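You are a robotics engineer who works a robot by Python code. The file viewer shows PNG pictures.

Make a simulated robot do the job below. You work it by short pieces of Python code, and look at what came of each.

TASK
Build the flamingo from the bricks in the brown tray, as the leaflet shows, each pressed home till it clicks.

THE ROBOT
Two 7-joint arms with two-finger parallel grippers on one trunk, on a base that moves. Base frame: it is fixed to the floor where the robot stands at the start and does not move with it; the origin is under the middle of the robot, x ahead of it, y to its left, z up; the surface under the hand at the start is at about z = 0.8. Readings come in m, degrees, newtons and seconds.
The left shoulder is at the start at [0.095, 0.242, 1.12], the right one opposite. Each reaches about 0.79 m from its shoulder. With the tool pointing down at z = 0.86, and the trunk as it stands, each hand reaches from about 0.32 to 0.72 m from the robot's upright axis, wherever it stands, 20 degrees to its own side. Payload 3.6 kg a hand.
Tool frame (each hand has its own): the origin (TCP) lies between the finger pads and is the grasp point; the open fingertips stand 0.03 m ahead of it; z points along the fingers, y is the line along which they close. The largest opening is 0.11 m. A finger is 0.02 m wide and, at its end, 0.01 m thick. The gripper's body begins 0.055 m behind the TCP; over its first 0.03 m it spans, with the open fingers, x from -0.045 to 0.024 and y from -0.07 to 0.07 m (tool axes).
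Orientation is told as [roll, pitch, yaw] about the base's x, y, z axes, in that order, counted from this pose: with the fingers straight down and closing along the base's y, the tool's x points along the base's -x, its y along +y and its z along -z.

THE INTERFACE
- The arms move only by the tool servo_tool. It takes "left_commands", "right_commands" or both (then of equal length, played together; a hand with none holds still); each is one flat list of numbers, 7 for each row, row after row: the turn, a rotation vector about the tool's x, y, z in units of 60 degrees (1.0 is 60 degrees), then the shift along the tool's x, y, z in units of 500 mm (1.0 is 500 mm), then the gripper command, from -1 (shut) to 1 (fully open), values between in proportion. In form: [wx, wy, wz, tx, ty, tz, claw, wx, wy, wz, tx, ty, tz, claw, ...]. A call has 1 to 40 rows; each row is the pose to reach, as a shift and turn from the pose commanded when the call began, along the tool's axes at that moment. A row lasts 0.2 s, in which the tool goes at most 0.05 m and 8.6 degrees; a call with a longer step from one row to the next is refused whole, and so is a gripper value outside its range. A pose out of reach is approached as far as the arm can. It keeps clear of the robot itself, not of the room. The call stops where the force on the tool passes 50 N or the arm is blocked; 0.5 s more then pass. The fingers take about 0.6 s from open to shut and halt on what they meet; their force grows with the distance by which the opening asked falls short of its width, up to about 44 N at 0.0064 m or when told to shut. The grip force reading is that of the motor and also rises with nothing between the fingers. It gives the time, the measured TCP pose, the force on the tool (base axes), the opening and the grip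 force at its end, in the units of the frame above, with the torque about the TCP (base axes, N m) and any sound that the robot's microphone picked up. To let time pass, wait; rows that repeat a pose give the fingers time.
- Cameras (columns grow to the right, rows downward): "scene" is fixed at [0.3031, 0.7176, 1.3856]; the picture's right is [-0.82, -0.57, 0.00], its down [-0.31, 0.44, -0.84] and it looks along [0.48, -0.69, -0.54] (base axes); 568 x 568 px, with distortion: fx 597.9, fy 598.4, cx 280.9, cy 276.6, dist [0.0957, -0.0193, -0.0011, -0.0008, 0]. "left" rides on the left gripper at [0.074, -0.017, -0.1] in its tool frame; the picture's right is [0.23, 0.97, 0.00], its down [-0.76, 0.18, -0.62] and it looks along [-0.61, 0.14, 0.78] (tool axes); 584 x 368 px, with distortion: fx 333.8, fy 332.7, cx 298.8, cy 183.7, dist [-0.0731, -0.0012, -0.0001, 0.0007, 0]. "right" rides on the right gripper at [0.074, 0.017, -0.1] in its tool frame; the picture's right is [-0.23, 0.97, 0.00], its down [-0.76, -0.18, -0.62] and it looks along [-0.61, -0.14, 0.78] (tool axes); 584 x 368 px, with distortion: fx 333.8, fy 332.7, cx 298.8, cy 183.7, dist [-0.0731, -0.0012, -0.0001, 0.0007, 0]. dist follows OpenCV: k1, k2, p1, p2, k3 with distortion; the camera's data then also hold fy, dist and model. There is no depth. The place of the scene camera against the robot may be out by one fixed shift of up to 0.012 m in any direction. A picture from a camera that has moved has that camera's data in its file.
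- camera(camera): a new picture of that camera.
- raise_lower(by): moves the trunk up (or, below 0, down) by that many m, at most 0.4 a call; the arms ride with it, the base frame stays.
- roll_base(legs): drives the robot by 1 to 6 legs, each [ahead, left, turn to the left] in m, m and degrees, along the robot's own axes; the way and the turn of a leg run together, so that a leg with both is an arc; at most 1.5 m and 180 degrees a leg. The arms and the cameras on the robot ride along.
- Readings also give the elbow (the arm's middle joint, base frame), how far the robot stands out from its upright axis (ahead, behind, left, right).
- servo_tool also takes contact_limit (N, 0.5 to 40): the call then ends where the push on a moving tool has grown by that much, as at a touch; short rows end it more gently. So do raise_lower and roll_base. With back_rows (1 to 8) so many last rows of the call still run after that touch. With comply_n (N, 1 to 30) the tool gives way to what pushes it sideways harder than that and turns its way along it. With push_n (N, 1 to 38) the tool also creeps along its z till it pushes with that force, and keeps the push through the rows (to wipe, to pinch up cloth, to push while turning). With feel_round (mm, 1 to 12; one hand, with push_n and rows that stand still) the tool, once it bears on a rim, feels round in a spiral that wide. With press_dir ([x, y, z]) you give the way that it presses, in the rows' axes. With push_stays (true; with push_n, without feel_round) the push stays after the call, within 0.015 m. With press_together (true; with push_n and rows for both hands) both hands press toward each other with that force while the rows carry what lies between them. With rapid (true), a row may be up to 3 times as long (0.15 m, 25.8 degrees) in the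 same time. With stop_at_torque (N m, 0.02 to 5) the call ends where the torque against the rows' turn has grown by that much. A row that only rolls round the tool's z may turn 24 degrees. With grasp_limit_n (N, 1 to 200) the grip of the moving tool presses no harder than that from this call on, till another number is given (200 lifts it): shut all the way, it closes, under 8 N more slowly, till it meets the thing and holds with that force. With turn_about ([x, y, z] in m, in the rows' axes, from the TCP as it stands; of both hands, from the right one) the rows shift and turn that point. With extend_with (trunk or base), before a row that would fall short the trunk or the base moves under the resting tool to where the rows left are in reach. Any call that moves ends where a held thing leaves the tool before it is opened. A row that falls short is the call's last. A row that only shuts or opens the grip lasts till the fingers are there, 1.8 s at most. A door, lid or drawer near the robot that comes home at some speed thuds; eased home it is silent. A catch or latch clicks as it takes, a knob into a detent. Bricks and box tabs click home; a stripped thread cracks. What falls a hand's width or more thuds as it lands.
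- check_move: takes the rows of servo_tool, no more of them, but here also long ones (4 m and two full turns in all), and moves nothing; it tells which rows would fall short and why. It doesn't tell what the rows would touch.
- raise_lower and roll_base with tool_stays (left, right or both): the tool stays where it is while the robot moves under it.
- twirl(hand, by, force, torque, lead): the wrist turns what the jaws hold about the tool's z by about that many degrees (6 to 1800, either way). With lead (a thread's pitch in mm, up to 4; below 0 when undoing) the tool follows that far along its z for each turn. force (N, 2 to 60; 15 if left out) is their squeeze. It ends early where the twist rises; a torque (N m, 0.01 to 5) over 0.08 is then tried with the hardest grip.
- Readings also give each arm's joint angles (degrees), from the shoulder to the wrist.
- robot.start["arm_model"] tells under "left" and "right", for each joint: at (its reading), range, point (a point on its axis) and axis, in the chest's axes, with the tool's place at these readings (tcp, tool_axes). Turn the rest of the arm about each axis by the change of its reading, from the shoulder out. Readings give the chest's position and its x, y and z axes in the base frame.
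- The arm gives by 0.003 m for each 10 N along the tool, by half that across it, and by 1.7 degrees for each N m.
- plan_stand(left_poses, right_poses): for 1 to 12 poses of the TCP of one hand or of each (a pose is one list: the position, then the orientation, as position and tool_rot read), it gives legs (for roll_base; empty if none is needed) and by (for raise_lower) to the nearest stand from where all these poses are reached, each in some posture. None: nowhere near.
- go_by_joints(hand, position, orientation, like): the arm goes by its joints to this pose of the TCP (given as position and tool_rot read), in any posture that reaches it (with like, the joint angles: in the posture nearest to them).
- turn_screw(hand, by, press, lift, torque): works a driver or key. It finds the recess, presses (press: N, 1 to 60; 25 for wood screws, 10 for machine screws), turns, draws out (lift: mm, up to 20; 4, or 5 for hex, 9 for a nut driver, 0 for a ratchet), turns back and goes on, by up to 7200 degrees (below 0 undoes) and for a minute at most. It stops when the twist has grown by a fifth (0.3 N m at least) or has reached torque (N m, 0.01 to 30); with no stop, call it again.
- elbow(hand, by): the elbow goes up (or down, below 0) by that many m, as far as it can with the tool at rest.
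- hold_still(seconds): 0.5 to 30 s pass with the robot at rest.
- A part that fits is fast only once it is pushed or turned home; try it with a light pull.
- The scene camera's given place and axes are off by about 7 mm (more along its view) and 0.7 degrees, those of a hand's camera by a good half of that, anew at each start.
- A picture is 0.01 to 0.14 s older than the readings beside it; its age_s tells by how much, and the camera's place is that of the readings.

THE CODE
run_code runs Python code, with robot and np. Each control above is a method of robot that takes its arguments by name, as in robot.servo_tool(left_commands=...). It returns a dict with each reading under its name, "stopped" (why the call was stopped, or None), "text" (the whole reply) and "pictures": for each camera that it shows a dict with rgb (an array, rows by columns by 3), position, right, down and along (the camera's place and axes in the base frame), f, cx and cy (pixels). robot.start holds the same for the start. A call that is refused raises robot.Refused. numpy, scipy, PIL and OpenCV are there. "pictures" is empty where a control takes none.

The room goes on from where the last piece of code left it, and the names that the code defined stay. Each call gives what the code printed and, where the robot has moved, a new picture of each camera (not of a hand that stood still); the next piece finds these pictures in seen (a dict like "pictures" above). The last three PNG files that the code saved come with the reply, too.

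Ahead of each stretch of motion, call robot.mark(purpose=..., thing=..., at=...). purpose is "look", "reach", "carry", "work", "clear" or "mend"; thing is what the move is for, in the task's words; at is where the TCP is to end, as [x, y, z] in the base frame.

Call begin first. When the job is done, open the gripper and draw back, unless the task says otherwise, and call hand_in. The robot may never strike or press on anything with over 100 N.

Request:
begin()

```text
The code runs in /workdir/runs/start0.
t: 0.0
left_position: [0.3799, 0.1566, 1.1136]
left_tool_rot: [0.3, -0.1, 0.1]
left_ft_force: [0.6, 0.1, -0.3]
left_wrist_torque: [-0.01, 0.02, -0.03]
left_grip_width: 0.11
left_grip_force: 0.0
left_joint angles: [137.9, 41.2, -97.3, 117.1, 159.9, -114.1, 112.8]
left_elbow: [0.3069, 0.4263, 1.2663]
right_position: [0.4504, -0.2322, 1.1405]
right_tool_rot: [-0.2, -0.2, 0.0]
right_ft_force: [0.8, -0.2, 0.1]
right_wrist_torque: [0.03, -0.01, 0.01]
right_grip_width: 0.1101
right_grip_force: 0.1
right_joint angles: [137.4, 46.2, -100.2, 101.1, -107.4, 126.5, -169.4]
right_elbow: [0.2923, -0.4476, 1.2526]
trunk travel left (down, up): [-0.237, 0.526]
robot x, y, heading: [-0.003, 0.0019, -0.0]
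stands out: [0.505, 0.274, 0.49, 0.517]
chest position: [0.0558, 0.0003, 1.1289]
chest axes: [[0.9813, 0.0, -0.1925], [0.0, 1.0, 0.0], [0.1925, 0.0, 0.9813]]
at 0 s; pictures: scene, right, left
```

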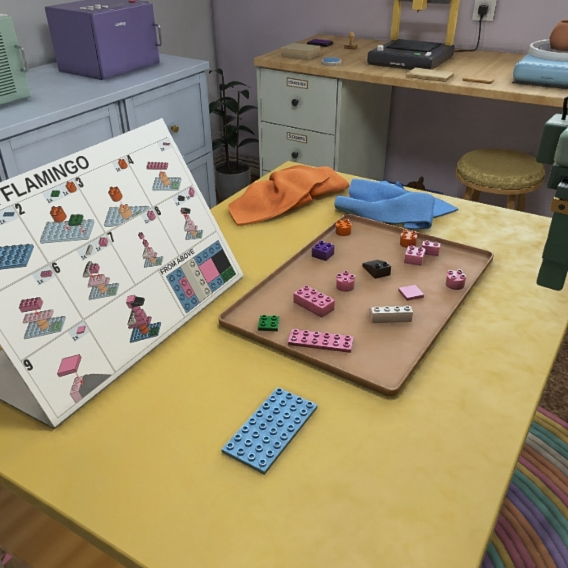

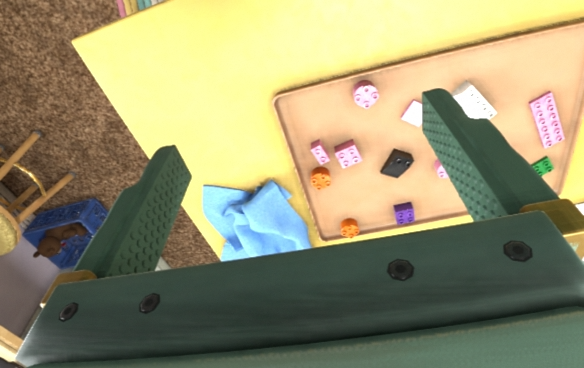

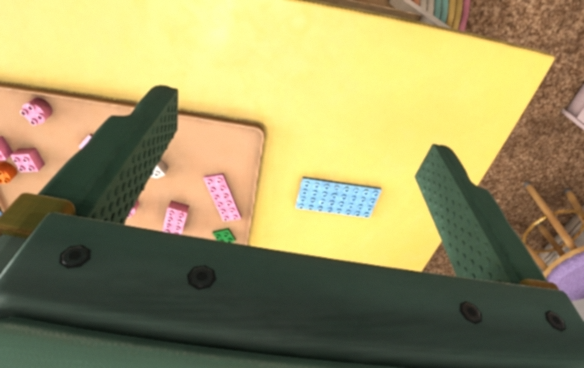

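```python
import cv2, os, json
from PIL import Image
print(os.getcwd())
S=robot.start
print(S.keys())
for k,p in S['pictures'].items():
    print(k,{kk:(vv if kk!='rgb' else vv.shape) for kk,vv in p.items()})
print(S['arm_model'])
def save(name,rgb,box=None,scale=1):
    im=np.asarray(rgb)
    if box: im=im[box[1]:box[3],box[0]:box[2]]
    im=cv2.resize(im,None,fx=scale,fy=scale,interpolation=cv2.INTER_CUBIC)
    Image.fromarray(im.astype(np.uint8)).save(name)
sc=S['pictures']['scene']['rgb']
save('leaf.png',sc,(0,110,260,440),4)
save('tray.png',sc,(210,200,510,480),4)
```

```text
/workdir/runs/start0
dict_keys(['stopped', 'text', 't', 'left_position', 'left_tool_rot', 'left_ft_force', 'left_wrist_torque', 'left_grip_width', 'left_grip_force', 'left_joint angles', 'left_elbow', 'right_position', 'right_tool_rot', 'right_ft_force', 'right_wrist_torque', 'right_grip_width', 'right_grip_force', 'right_joint angles', 'right_elbow', 'trunk travel left (down, up)', 'robot x, y, heading', 'stands out', 'chest position', 'chest axes', 'pictures', 'arm_model'])
scene {'position': array([0.3031, 0.7176, 1.3856]), 'right': array([-0.8201, -0.5722,  0.    ]), 'down': array([-0.309 ,  0.4429, -0.8416]), 'along': array([ 0.4816, -0.6902, -0.5401]), 'f': 597.9, 'cx': 280.9, 'cy': 276.6, 'fy': 598.4, 'dist': array([ 0.0957, -0.0193, -0.0011, -0.0008,  0.    ]), 'model': 'radial', 'age_s': 0.084, 'rgb': (568, 568, 3)}
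right {'position': array([ 0.3755, -0.2145,  1.2391]), 'right': array([ 0.2292,  0.9733, -0.0038]), 'down': array([ 0.7596, -0.1765,  0.626 ]), 'along': array([ 0.6088, -0.1464, -0.7798]), 'f': 333.8, 'cx': 298.8, 'cy': 183.7, 'fy': 332.7, 'dist': array([-0.0731, -0.0012, -0.0001,  0.0007,  0.    ]), 'model': 'radial', 'age_s': 0.035, 'rgb': (368, 584, 3)}
left {'position': array([0.3055, 0.1384, 1.2148]), 'right': array([-0.2298,  0.9733,  0.0049]), 'down': array([0.7609, 0.1766, 0.6244]), 'along': array([ 0.6068,  0.1473, -0.7811]), 'f': 333.8, 'cx': 298.8, 'cy': 183.7, 'fy': 332.7, 'dist': array([-0.0731, -0.0012, -0.0001,  0.0007,  0.    ]), 'model': 'radial', 'age_s': 0.024, 'rgb': (368, 584, 3)}
{'left': {'at': [137.92, 41.22, -97.28, 117.1, 159.87, -114.14, 112.76], 'range': [[-66.0, 170.0], [-23.0, 147.0], [-147.0, 147.0], [2.0, 144.0], [-164.0, 164.0], [-164.0, 164.0], [-172.0, 172.0]], 'point': [[0.0396, 0.1737, -0.0008], [0.0396, 0.2417, -0.0008], [0.0877, 0.3034, 0.0507], [0.2156, 0.4256, 0.1821], [0.2587, 0.3439, 0.2106], [0.3068, 0.155, 0.2297], [0.3165, 0.1552, 0.1756]], 'axis': [[0.0, -1.0, 0.0], [-0.7307, 0.0, 0.6827], [-0.5135, -0.6589, -0.5496], [0.6679, 0.0953, -0.7382], [-0.2457, 0.9644, -0.0978], [-0.8753, 0.3314, 0.3522], [-0.1768, -0.0038, 0.9842]], 'slides': [False, False, False, False, False, False, False], 'tcp': [0.3404, 0.1557, 0.0427], 'tool_axes': [[-0.9842, -0.0021, -0.1768], [-0.0027, 1.0, 0.0034], [0.1768, 0.0038, -0.9842]]}, 'right': {'at': [137.39, 46.21, -100.18, 101.07, -107.38, 126.48, -169.44], 'range': [[-66.0, 170.0], [-23.0, 147.0], [-147.0, 147.0], [2.0, 144.0], [-164.0, 164.0], [-164.0, 164.0], [-172.0, 172.0]], 'point': [[0.0396, -0.1736, -0.0008], [0.0396, -0.2417, -0.0008], [0.0843, -0.3092, 0.0461], [0.2065, -0.447, 0.1671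], [0.2711, -0.3895, 0.2103], [0.3719, -0.2315, 0.2669], [0.3817, -0.2317, 0.2128]], 'axis': [[0.0, -1.0, 0.0], [0.7243, 0.0, -0.6895], [0.4771, -0.7219, 0.5012], [-0.6249, 0.1224, 0.7711], [0.5149, 0.807, 0.2892], [-0.0659, 0.8494, -0.5236], [0.1786, -0.0038, -0.9839]], 'slides': [False, False, False, False, False, False, False], 'tcp': [0.4058, -0.2322, 0.08], 'tool_axes': [[-0.9839, 0.0004, -0.1786], [0.0011, 1.0, -0.0037], [0.1786, -0.0038, -0.9839]]}}
at 0 s; pictures: leaf.png, tray.png
```

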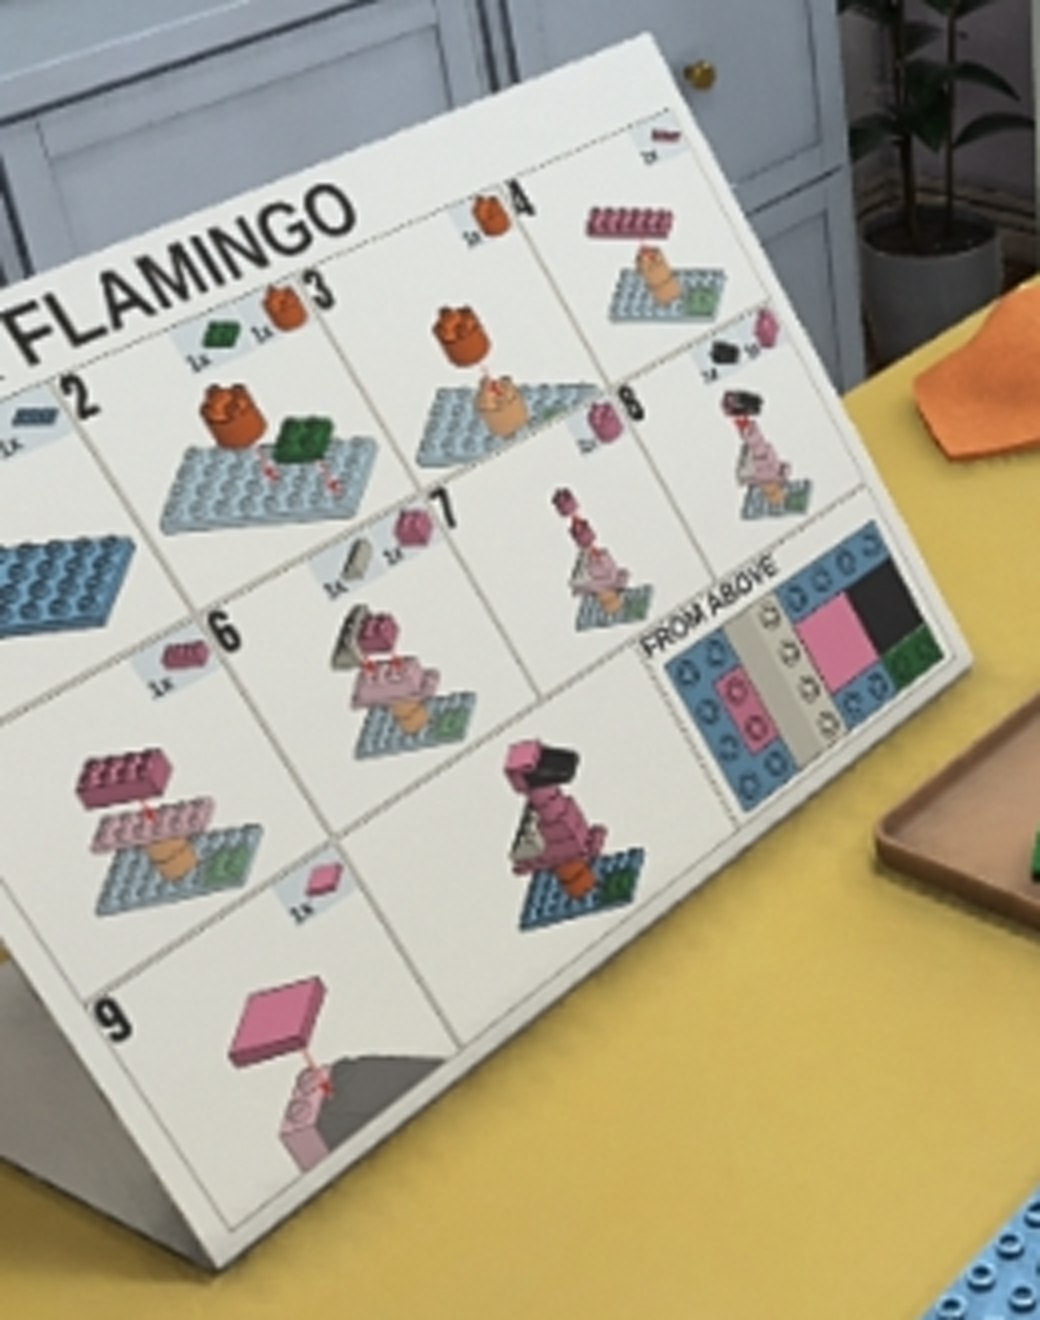

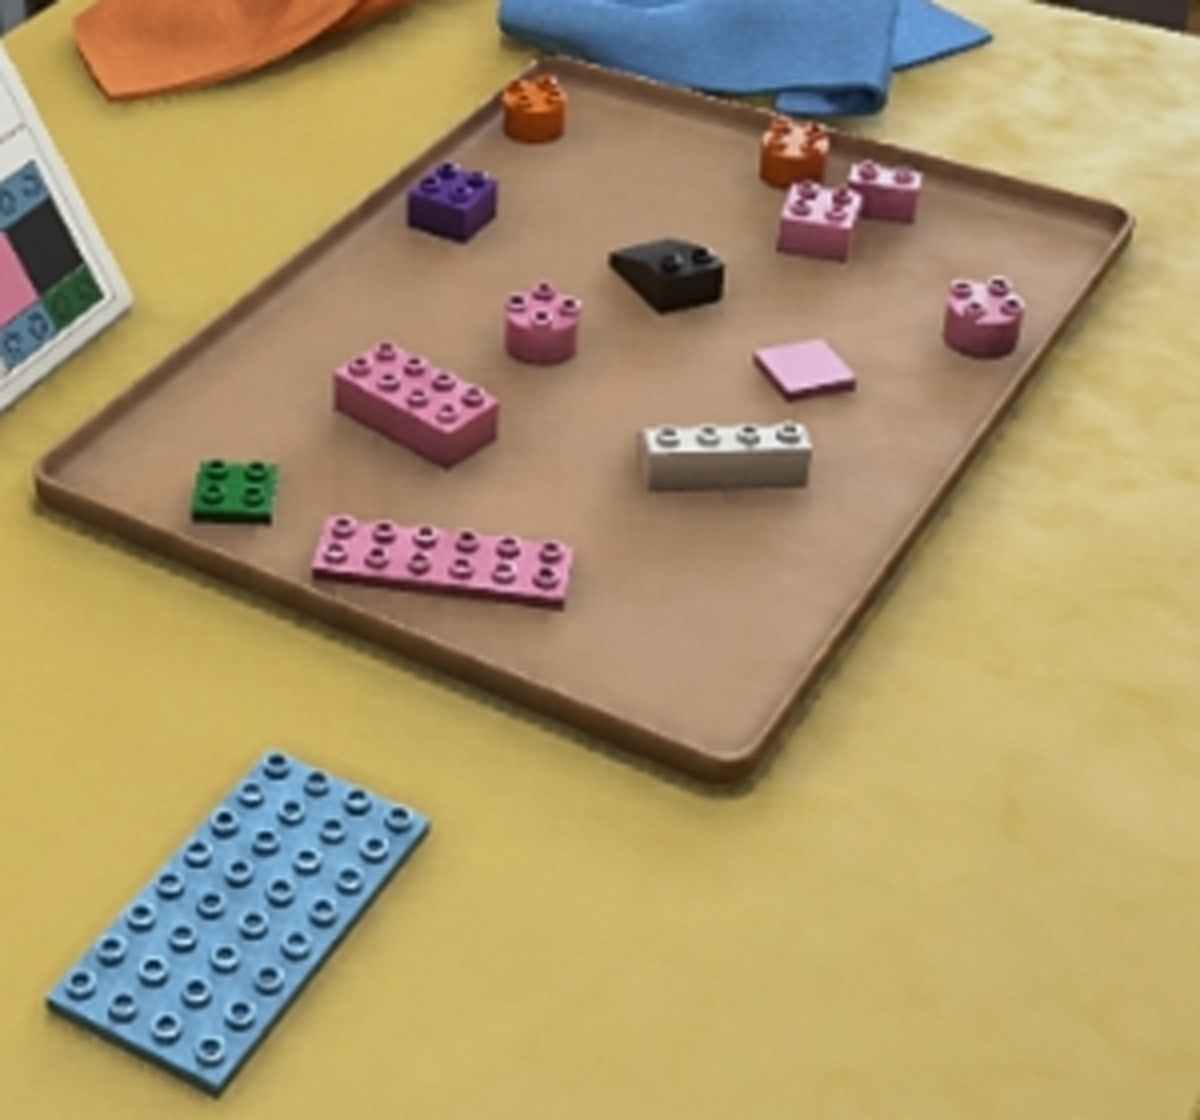

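```python
def grab(cam,n=1):
    ims=[];p=None
    for i in range(n):
        p=robot.camera(camera=cam)['pictures'][cam]
        ims.append(np.asarray(p['rgb']).astype(np.float32))
    p=dict(p); p['rgb']=np.mean(ims,0); p['ims']=ims
    return p
def K(p): return np.array([[p['f'],0,p['cx']],[0,p['fy'],p['cy']],[0,0,1.]])
def Rc(p):
    R=np.array([p['right'],p['down'],p['along']],float)
    u,_,vt=np.linalg.svd(R); return u@vt
def proj(p,X):
    X=np.asarray(X,float); sh=X.shape[:-1]
    c=(X.reshape(-1,3)-p['position'])@Rc(p).T
    x=c[:,0]/c[:,2]; y=c[:,1]/c[:,2]
    k1,k2,p1,p2,k3=p['dist']; r2=x*x+y*y
    d=1+k1*r2+k2*r2**2+k3*r2**3
    xd=x*d+2*p1*x*y+p2*(r2+2*x*x); yd=y*d+p1*(r2+2*y*y)+2*p2*x*y
    return np.stack([xd*p['f']+p['cx'],yd*p['fy']+p['cy']],-1).reshape(sh+(2,))
def ray(p,uv):
    uv=np.asarray(uv,float).reshape(-1,1,2)
    n=cv2.undistortPointsIter(uv,K(p),np.asarray(p['dist'],float),None,None,(3,50,1e-10)).reshape(-1,2)
    d=np.c_[n,np.ones(len(n))]@Rc(p)
    return d/np.linalg.norm(d,axis=1)[:,None]
def onz(p,uv,z):
    d=ray(p,uv); t=(z-p['position'][2])/d[:,2]
    return p['position']+d*t[:,None]
def ortho(p,cx,cy,z,w,h,res=0.00025):
    # picture: up=+x, left=+y
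    xs=cx+h/2-(np.arange(int(round(h/res)))+0.5)*res
    ys=cy+w/2-(np.arange(int(round(w/res)))+0.5)*res
    X,Y=np.meshgrid(xs,ys,indexing='ij')
    uv=proj(p,np.stack([X,Y,np.full_like(X,z)],-1)).astype(np.float32)
    return np.clip(cv2.remap(np.asarray(p['rgb']).astype(np.float32),uv[...,0],uv[...,1],cv2.INTER_CUBIC),0,255).astype(np.uint8)
sc0=grab('scene',12)
print(np.std(sc0['ims'],0).mean())
# leaflet corners
src=np.array([[163.3,118.3],[243,276],[54,427]])
print(onz(sc0,src[1:],0.8))
A=onz(sc0,src[1:],0.8)
e=A[0]-A[1]; L=np.linalg.norm(e); e/=L
d=ray(sc0,src[0])[0]
t=((A[0]-sc0['position'])@e)/(d@e)
T=sc0['position']+t*d
print(L,T,np.linalg.norm(T-A[0]))
up=T-A[0]; H=np.linalg.norm(up); up/=H
def leaf(p,res=0.00025,u0=0,u1=None,v0=0,v1=None):
    u1=L if u1 is None else u1; v1=H if v1 is None else v1
    us=np.arange(u0,u1,res); vs=np.arange(v0,v1,res)
    V,U=np.meshgrid(vs,us,indexing='ij')
    P=A[1]+U[...,None]*e+(H-V)[...,None]*up
    uv=proj(p,P).astype(np.float32)
    return np.clip(cv2.remap(np.asarray(p['rgb']).astype(np.float32),uv[...,0],uv[...,1],cv2.INTER_LANCZOS4),0,255).astype(np.uint8)
save('leafr.png',leaf(sc0,0.0003))
save('top.png',ortho(sc0,0.62,0.0,0.805,0.8,0.5,0.0006))
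```

```text
0.7162577
[[0.88285851 0.00693269 0.8       ]
 [0.8595527  0.42974519 0.8       ]]
0.42345432470044314 [1.03294579 0.01520564 1.06217766] 0.3022114450504083
at 0 s; pictures: leafr.png, top.png
```

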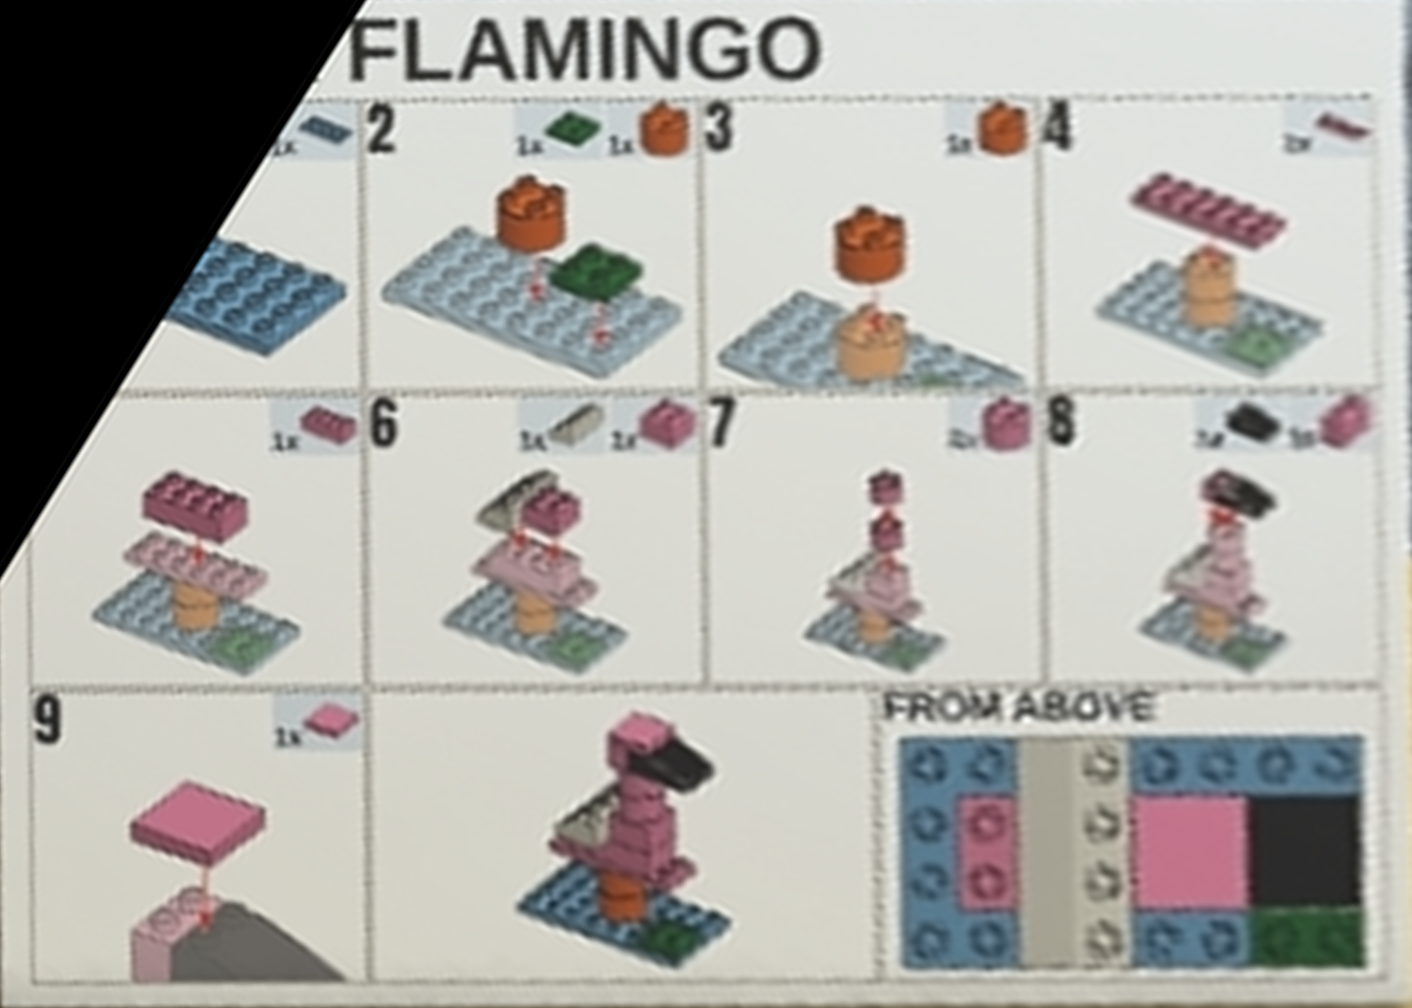

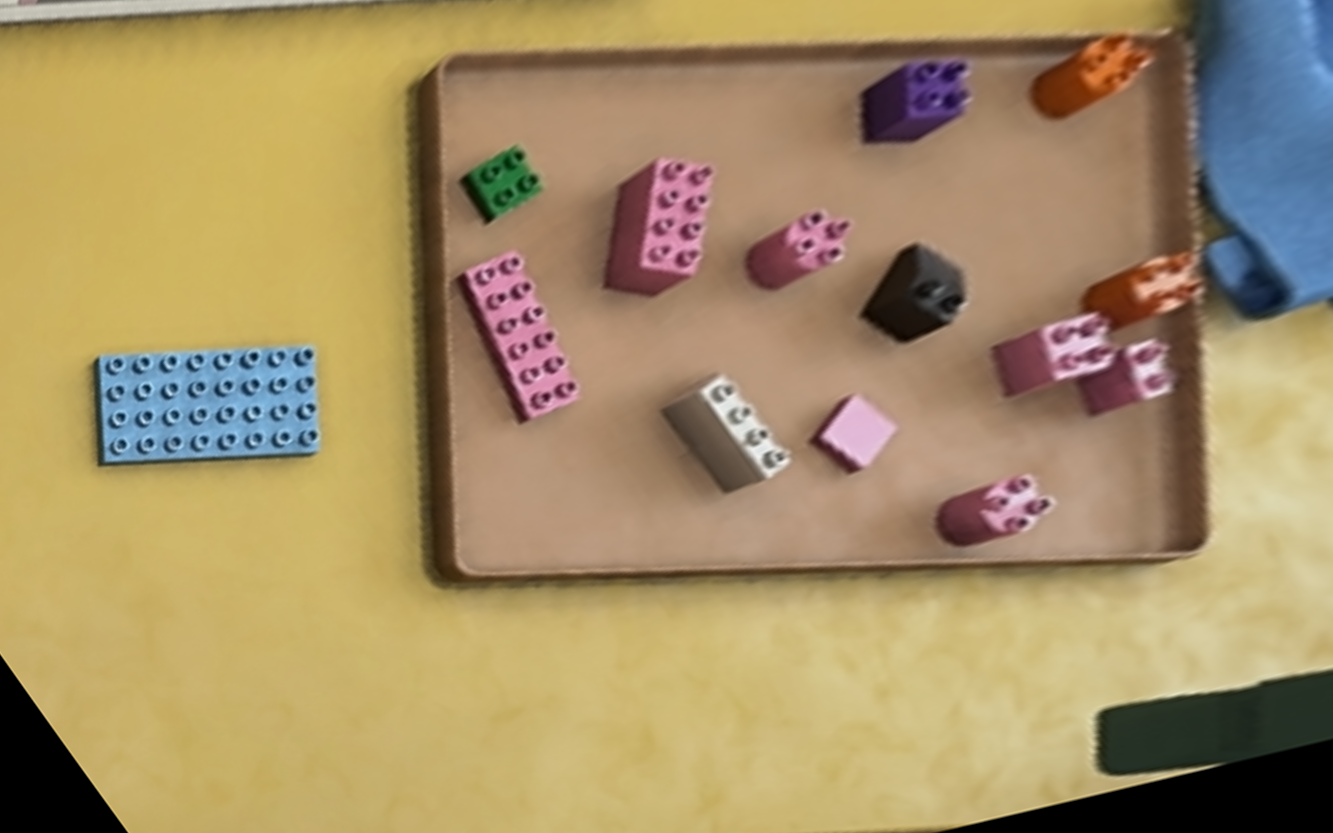

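```python
r=0.0003
def panel(x0,y0,x1,y1,res=0.0001): return leaf(sc0,res,x0*r,x1*r,y0*r,y1*r)
save('p1.png',panel(360,95,1385,390,0.00016))
save('p2.png',panel(30,390,720,690,0.00011))
save('p3.png',np.hstack([panel(700,390,1385,690,0.00014),panel(450,690,800,990,0.00014)[:643]]))
```

```text
at 0 s; pictures: p1.png, p2.png
```

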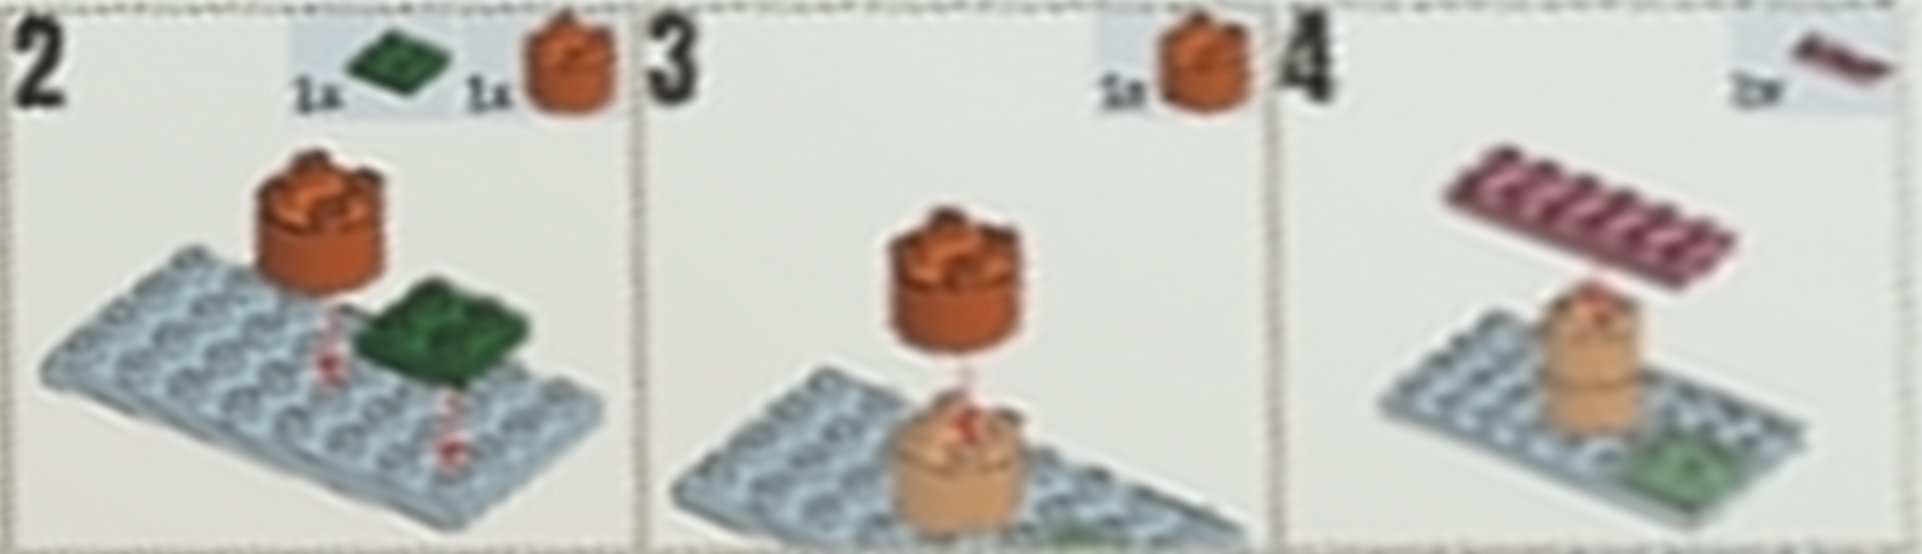

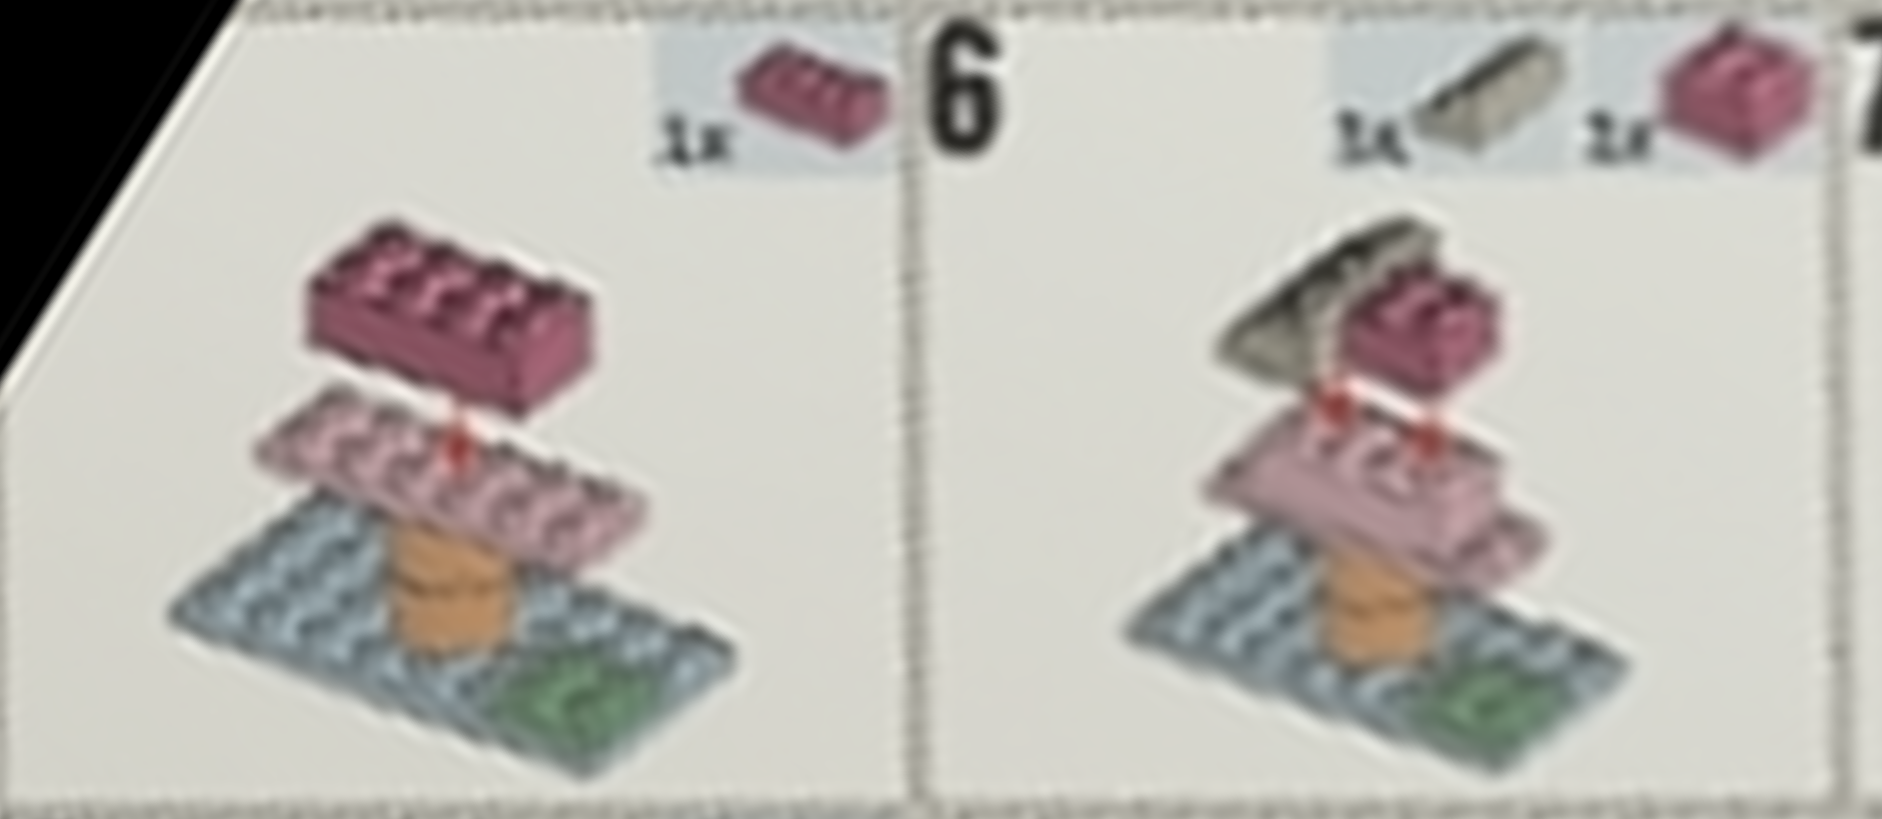

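```python
save('p3.png',panel(700,390,1385,690,0.00014))
save('p4.png',panel(30,690,800,990,0.00015))
save('p5.png',panel(870,690,1390,990,0.00013))
```

```text
at 0 s; pictures: p3.png, p4.png, p5.png
```

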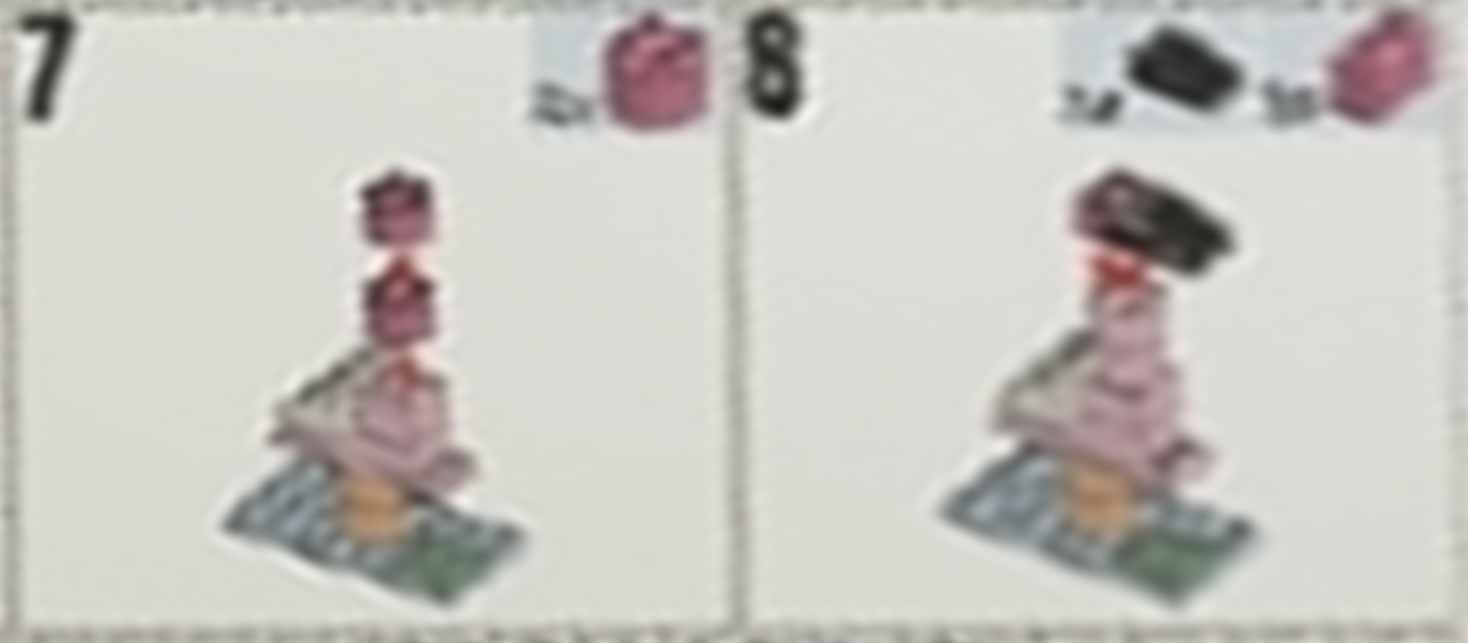

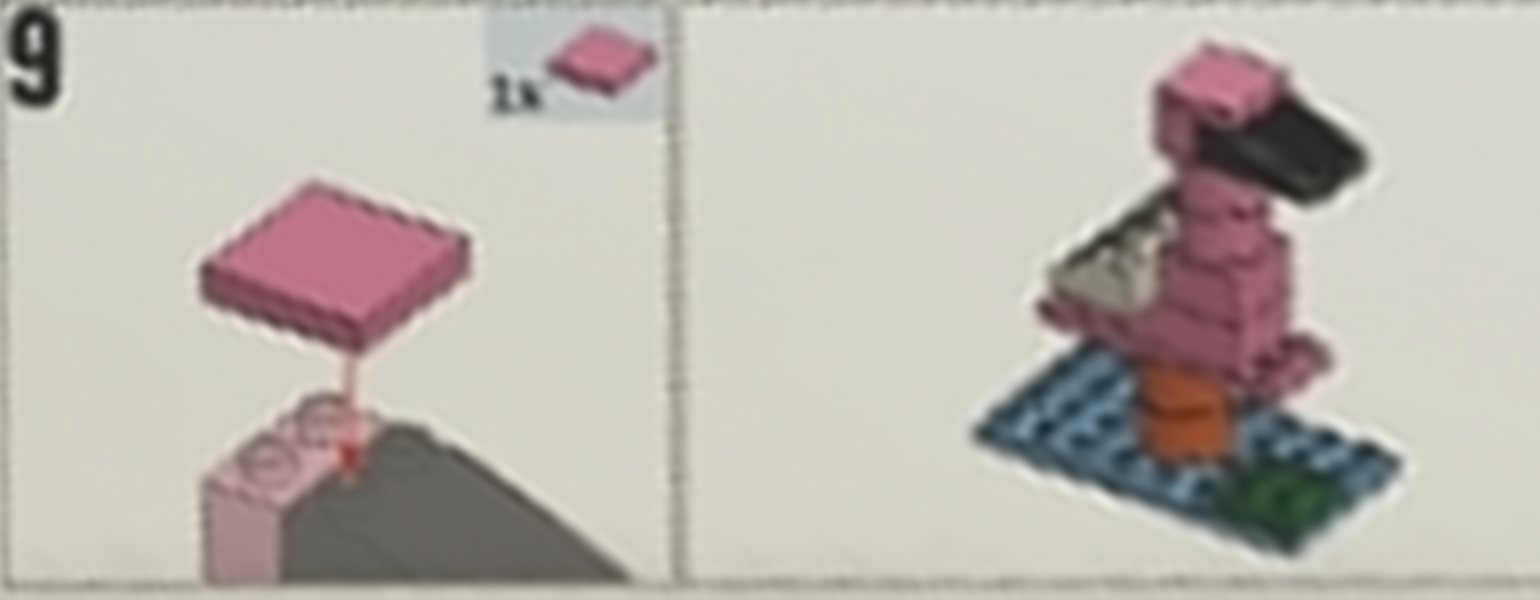

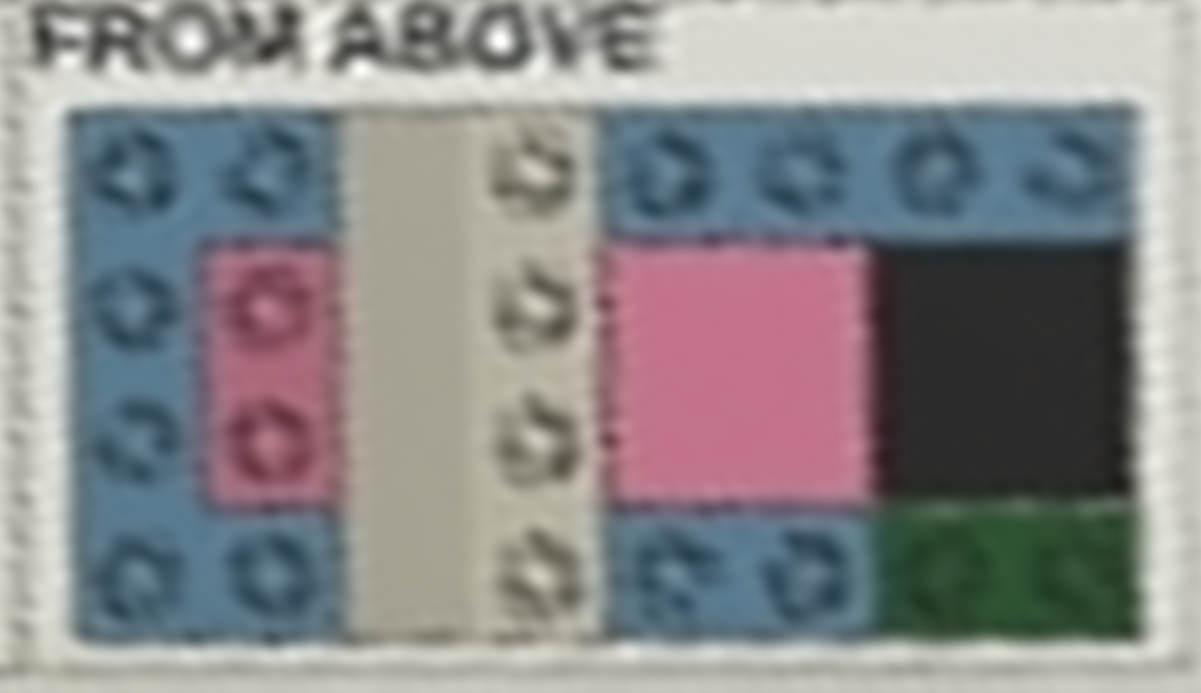

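```python
L0=grab('left',6); R0=grab('right',6)
save('l0.png',L0['rgb'].clip(0,255),None,3); save('r0.png',R0['rgb'].clip(0,255),None,3)
print('table edge scene',onz(sc0,[[481,567],[560,330],[0,476],[130,567],[290,161]],0.8))
print('table edge left',onz(L0,[[554,57],[330,2],[424,268]],0.8))
print('table edge right',onz(R0,[[72,41],[165,2],[218,260]],0.8))
pts=[[0.759,0.10,0.835],[0.815,-0.234,0.835],[0.687,-0.265,0.835],[0.558,-0.177,0.835],[0.627,0.275,0.84],[0.627,0.275,1.02],[0.815,-0.234,0.95]]
for h in ('left','right'):
    print(h,robot.plan_stand(**{h+'_poses':[p+[0,0,0] for p in pts]}))
```

```text
table edge scene [[ 0.34577985  0.30082531  0.8       ]
 [ 0.37809002 -0.15371233  0.8       ]
 [ 0.84747476  0.51221739  0.8       ]
 [ 0.63803204  0.50574934  0.8       ]
 [ 1.12163514 -0.49663215  0.8       ]]
table edge left [[0.35055832 0.48739444 0.8       ]
 [0.36401247 0.19033136 0.8       ]
 [0.78498776 0.51599693 0.8       ]]
table edge right [[ 0.41664095 -0.53162623  0.8       ]
 [ 0.40746863 -0.38956904  0.8       ]
 [ 0.87999051 -0.5088126   0.8       ]]
left {'stopped': None, 'text': 'legs: [[0.15, -0.225, 0.0], [0.0, 0.0, -30.0]]\nby: 0.0', 'legs': [[0.15, -0.225, 0.0], [0.0, 0.0, -30.0]], 'by': 0.0, 'pictures': {}}
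right {'stopped': None, 'text': 'legs: [[0.15, 0.075, 0.0], [0.0, 0.0, 30.0]]\nby: 0.0', 'legs': [[0.15, 0.075, 0.0], [0.0, 0.0, 30.0]], 'by': 0.0, 'pictures': {}}
at 0 s; pictures: scene, l0.png, r0.png
```

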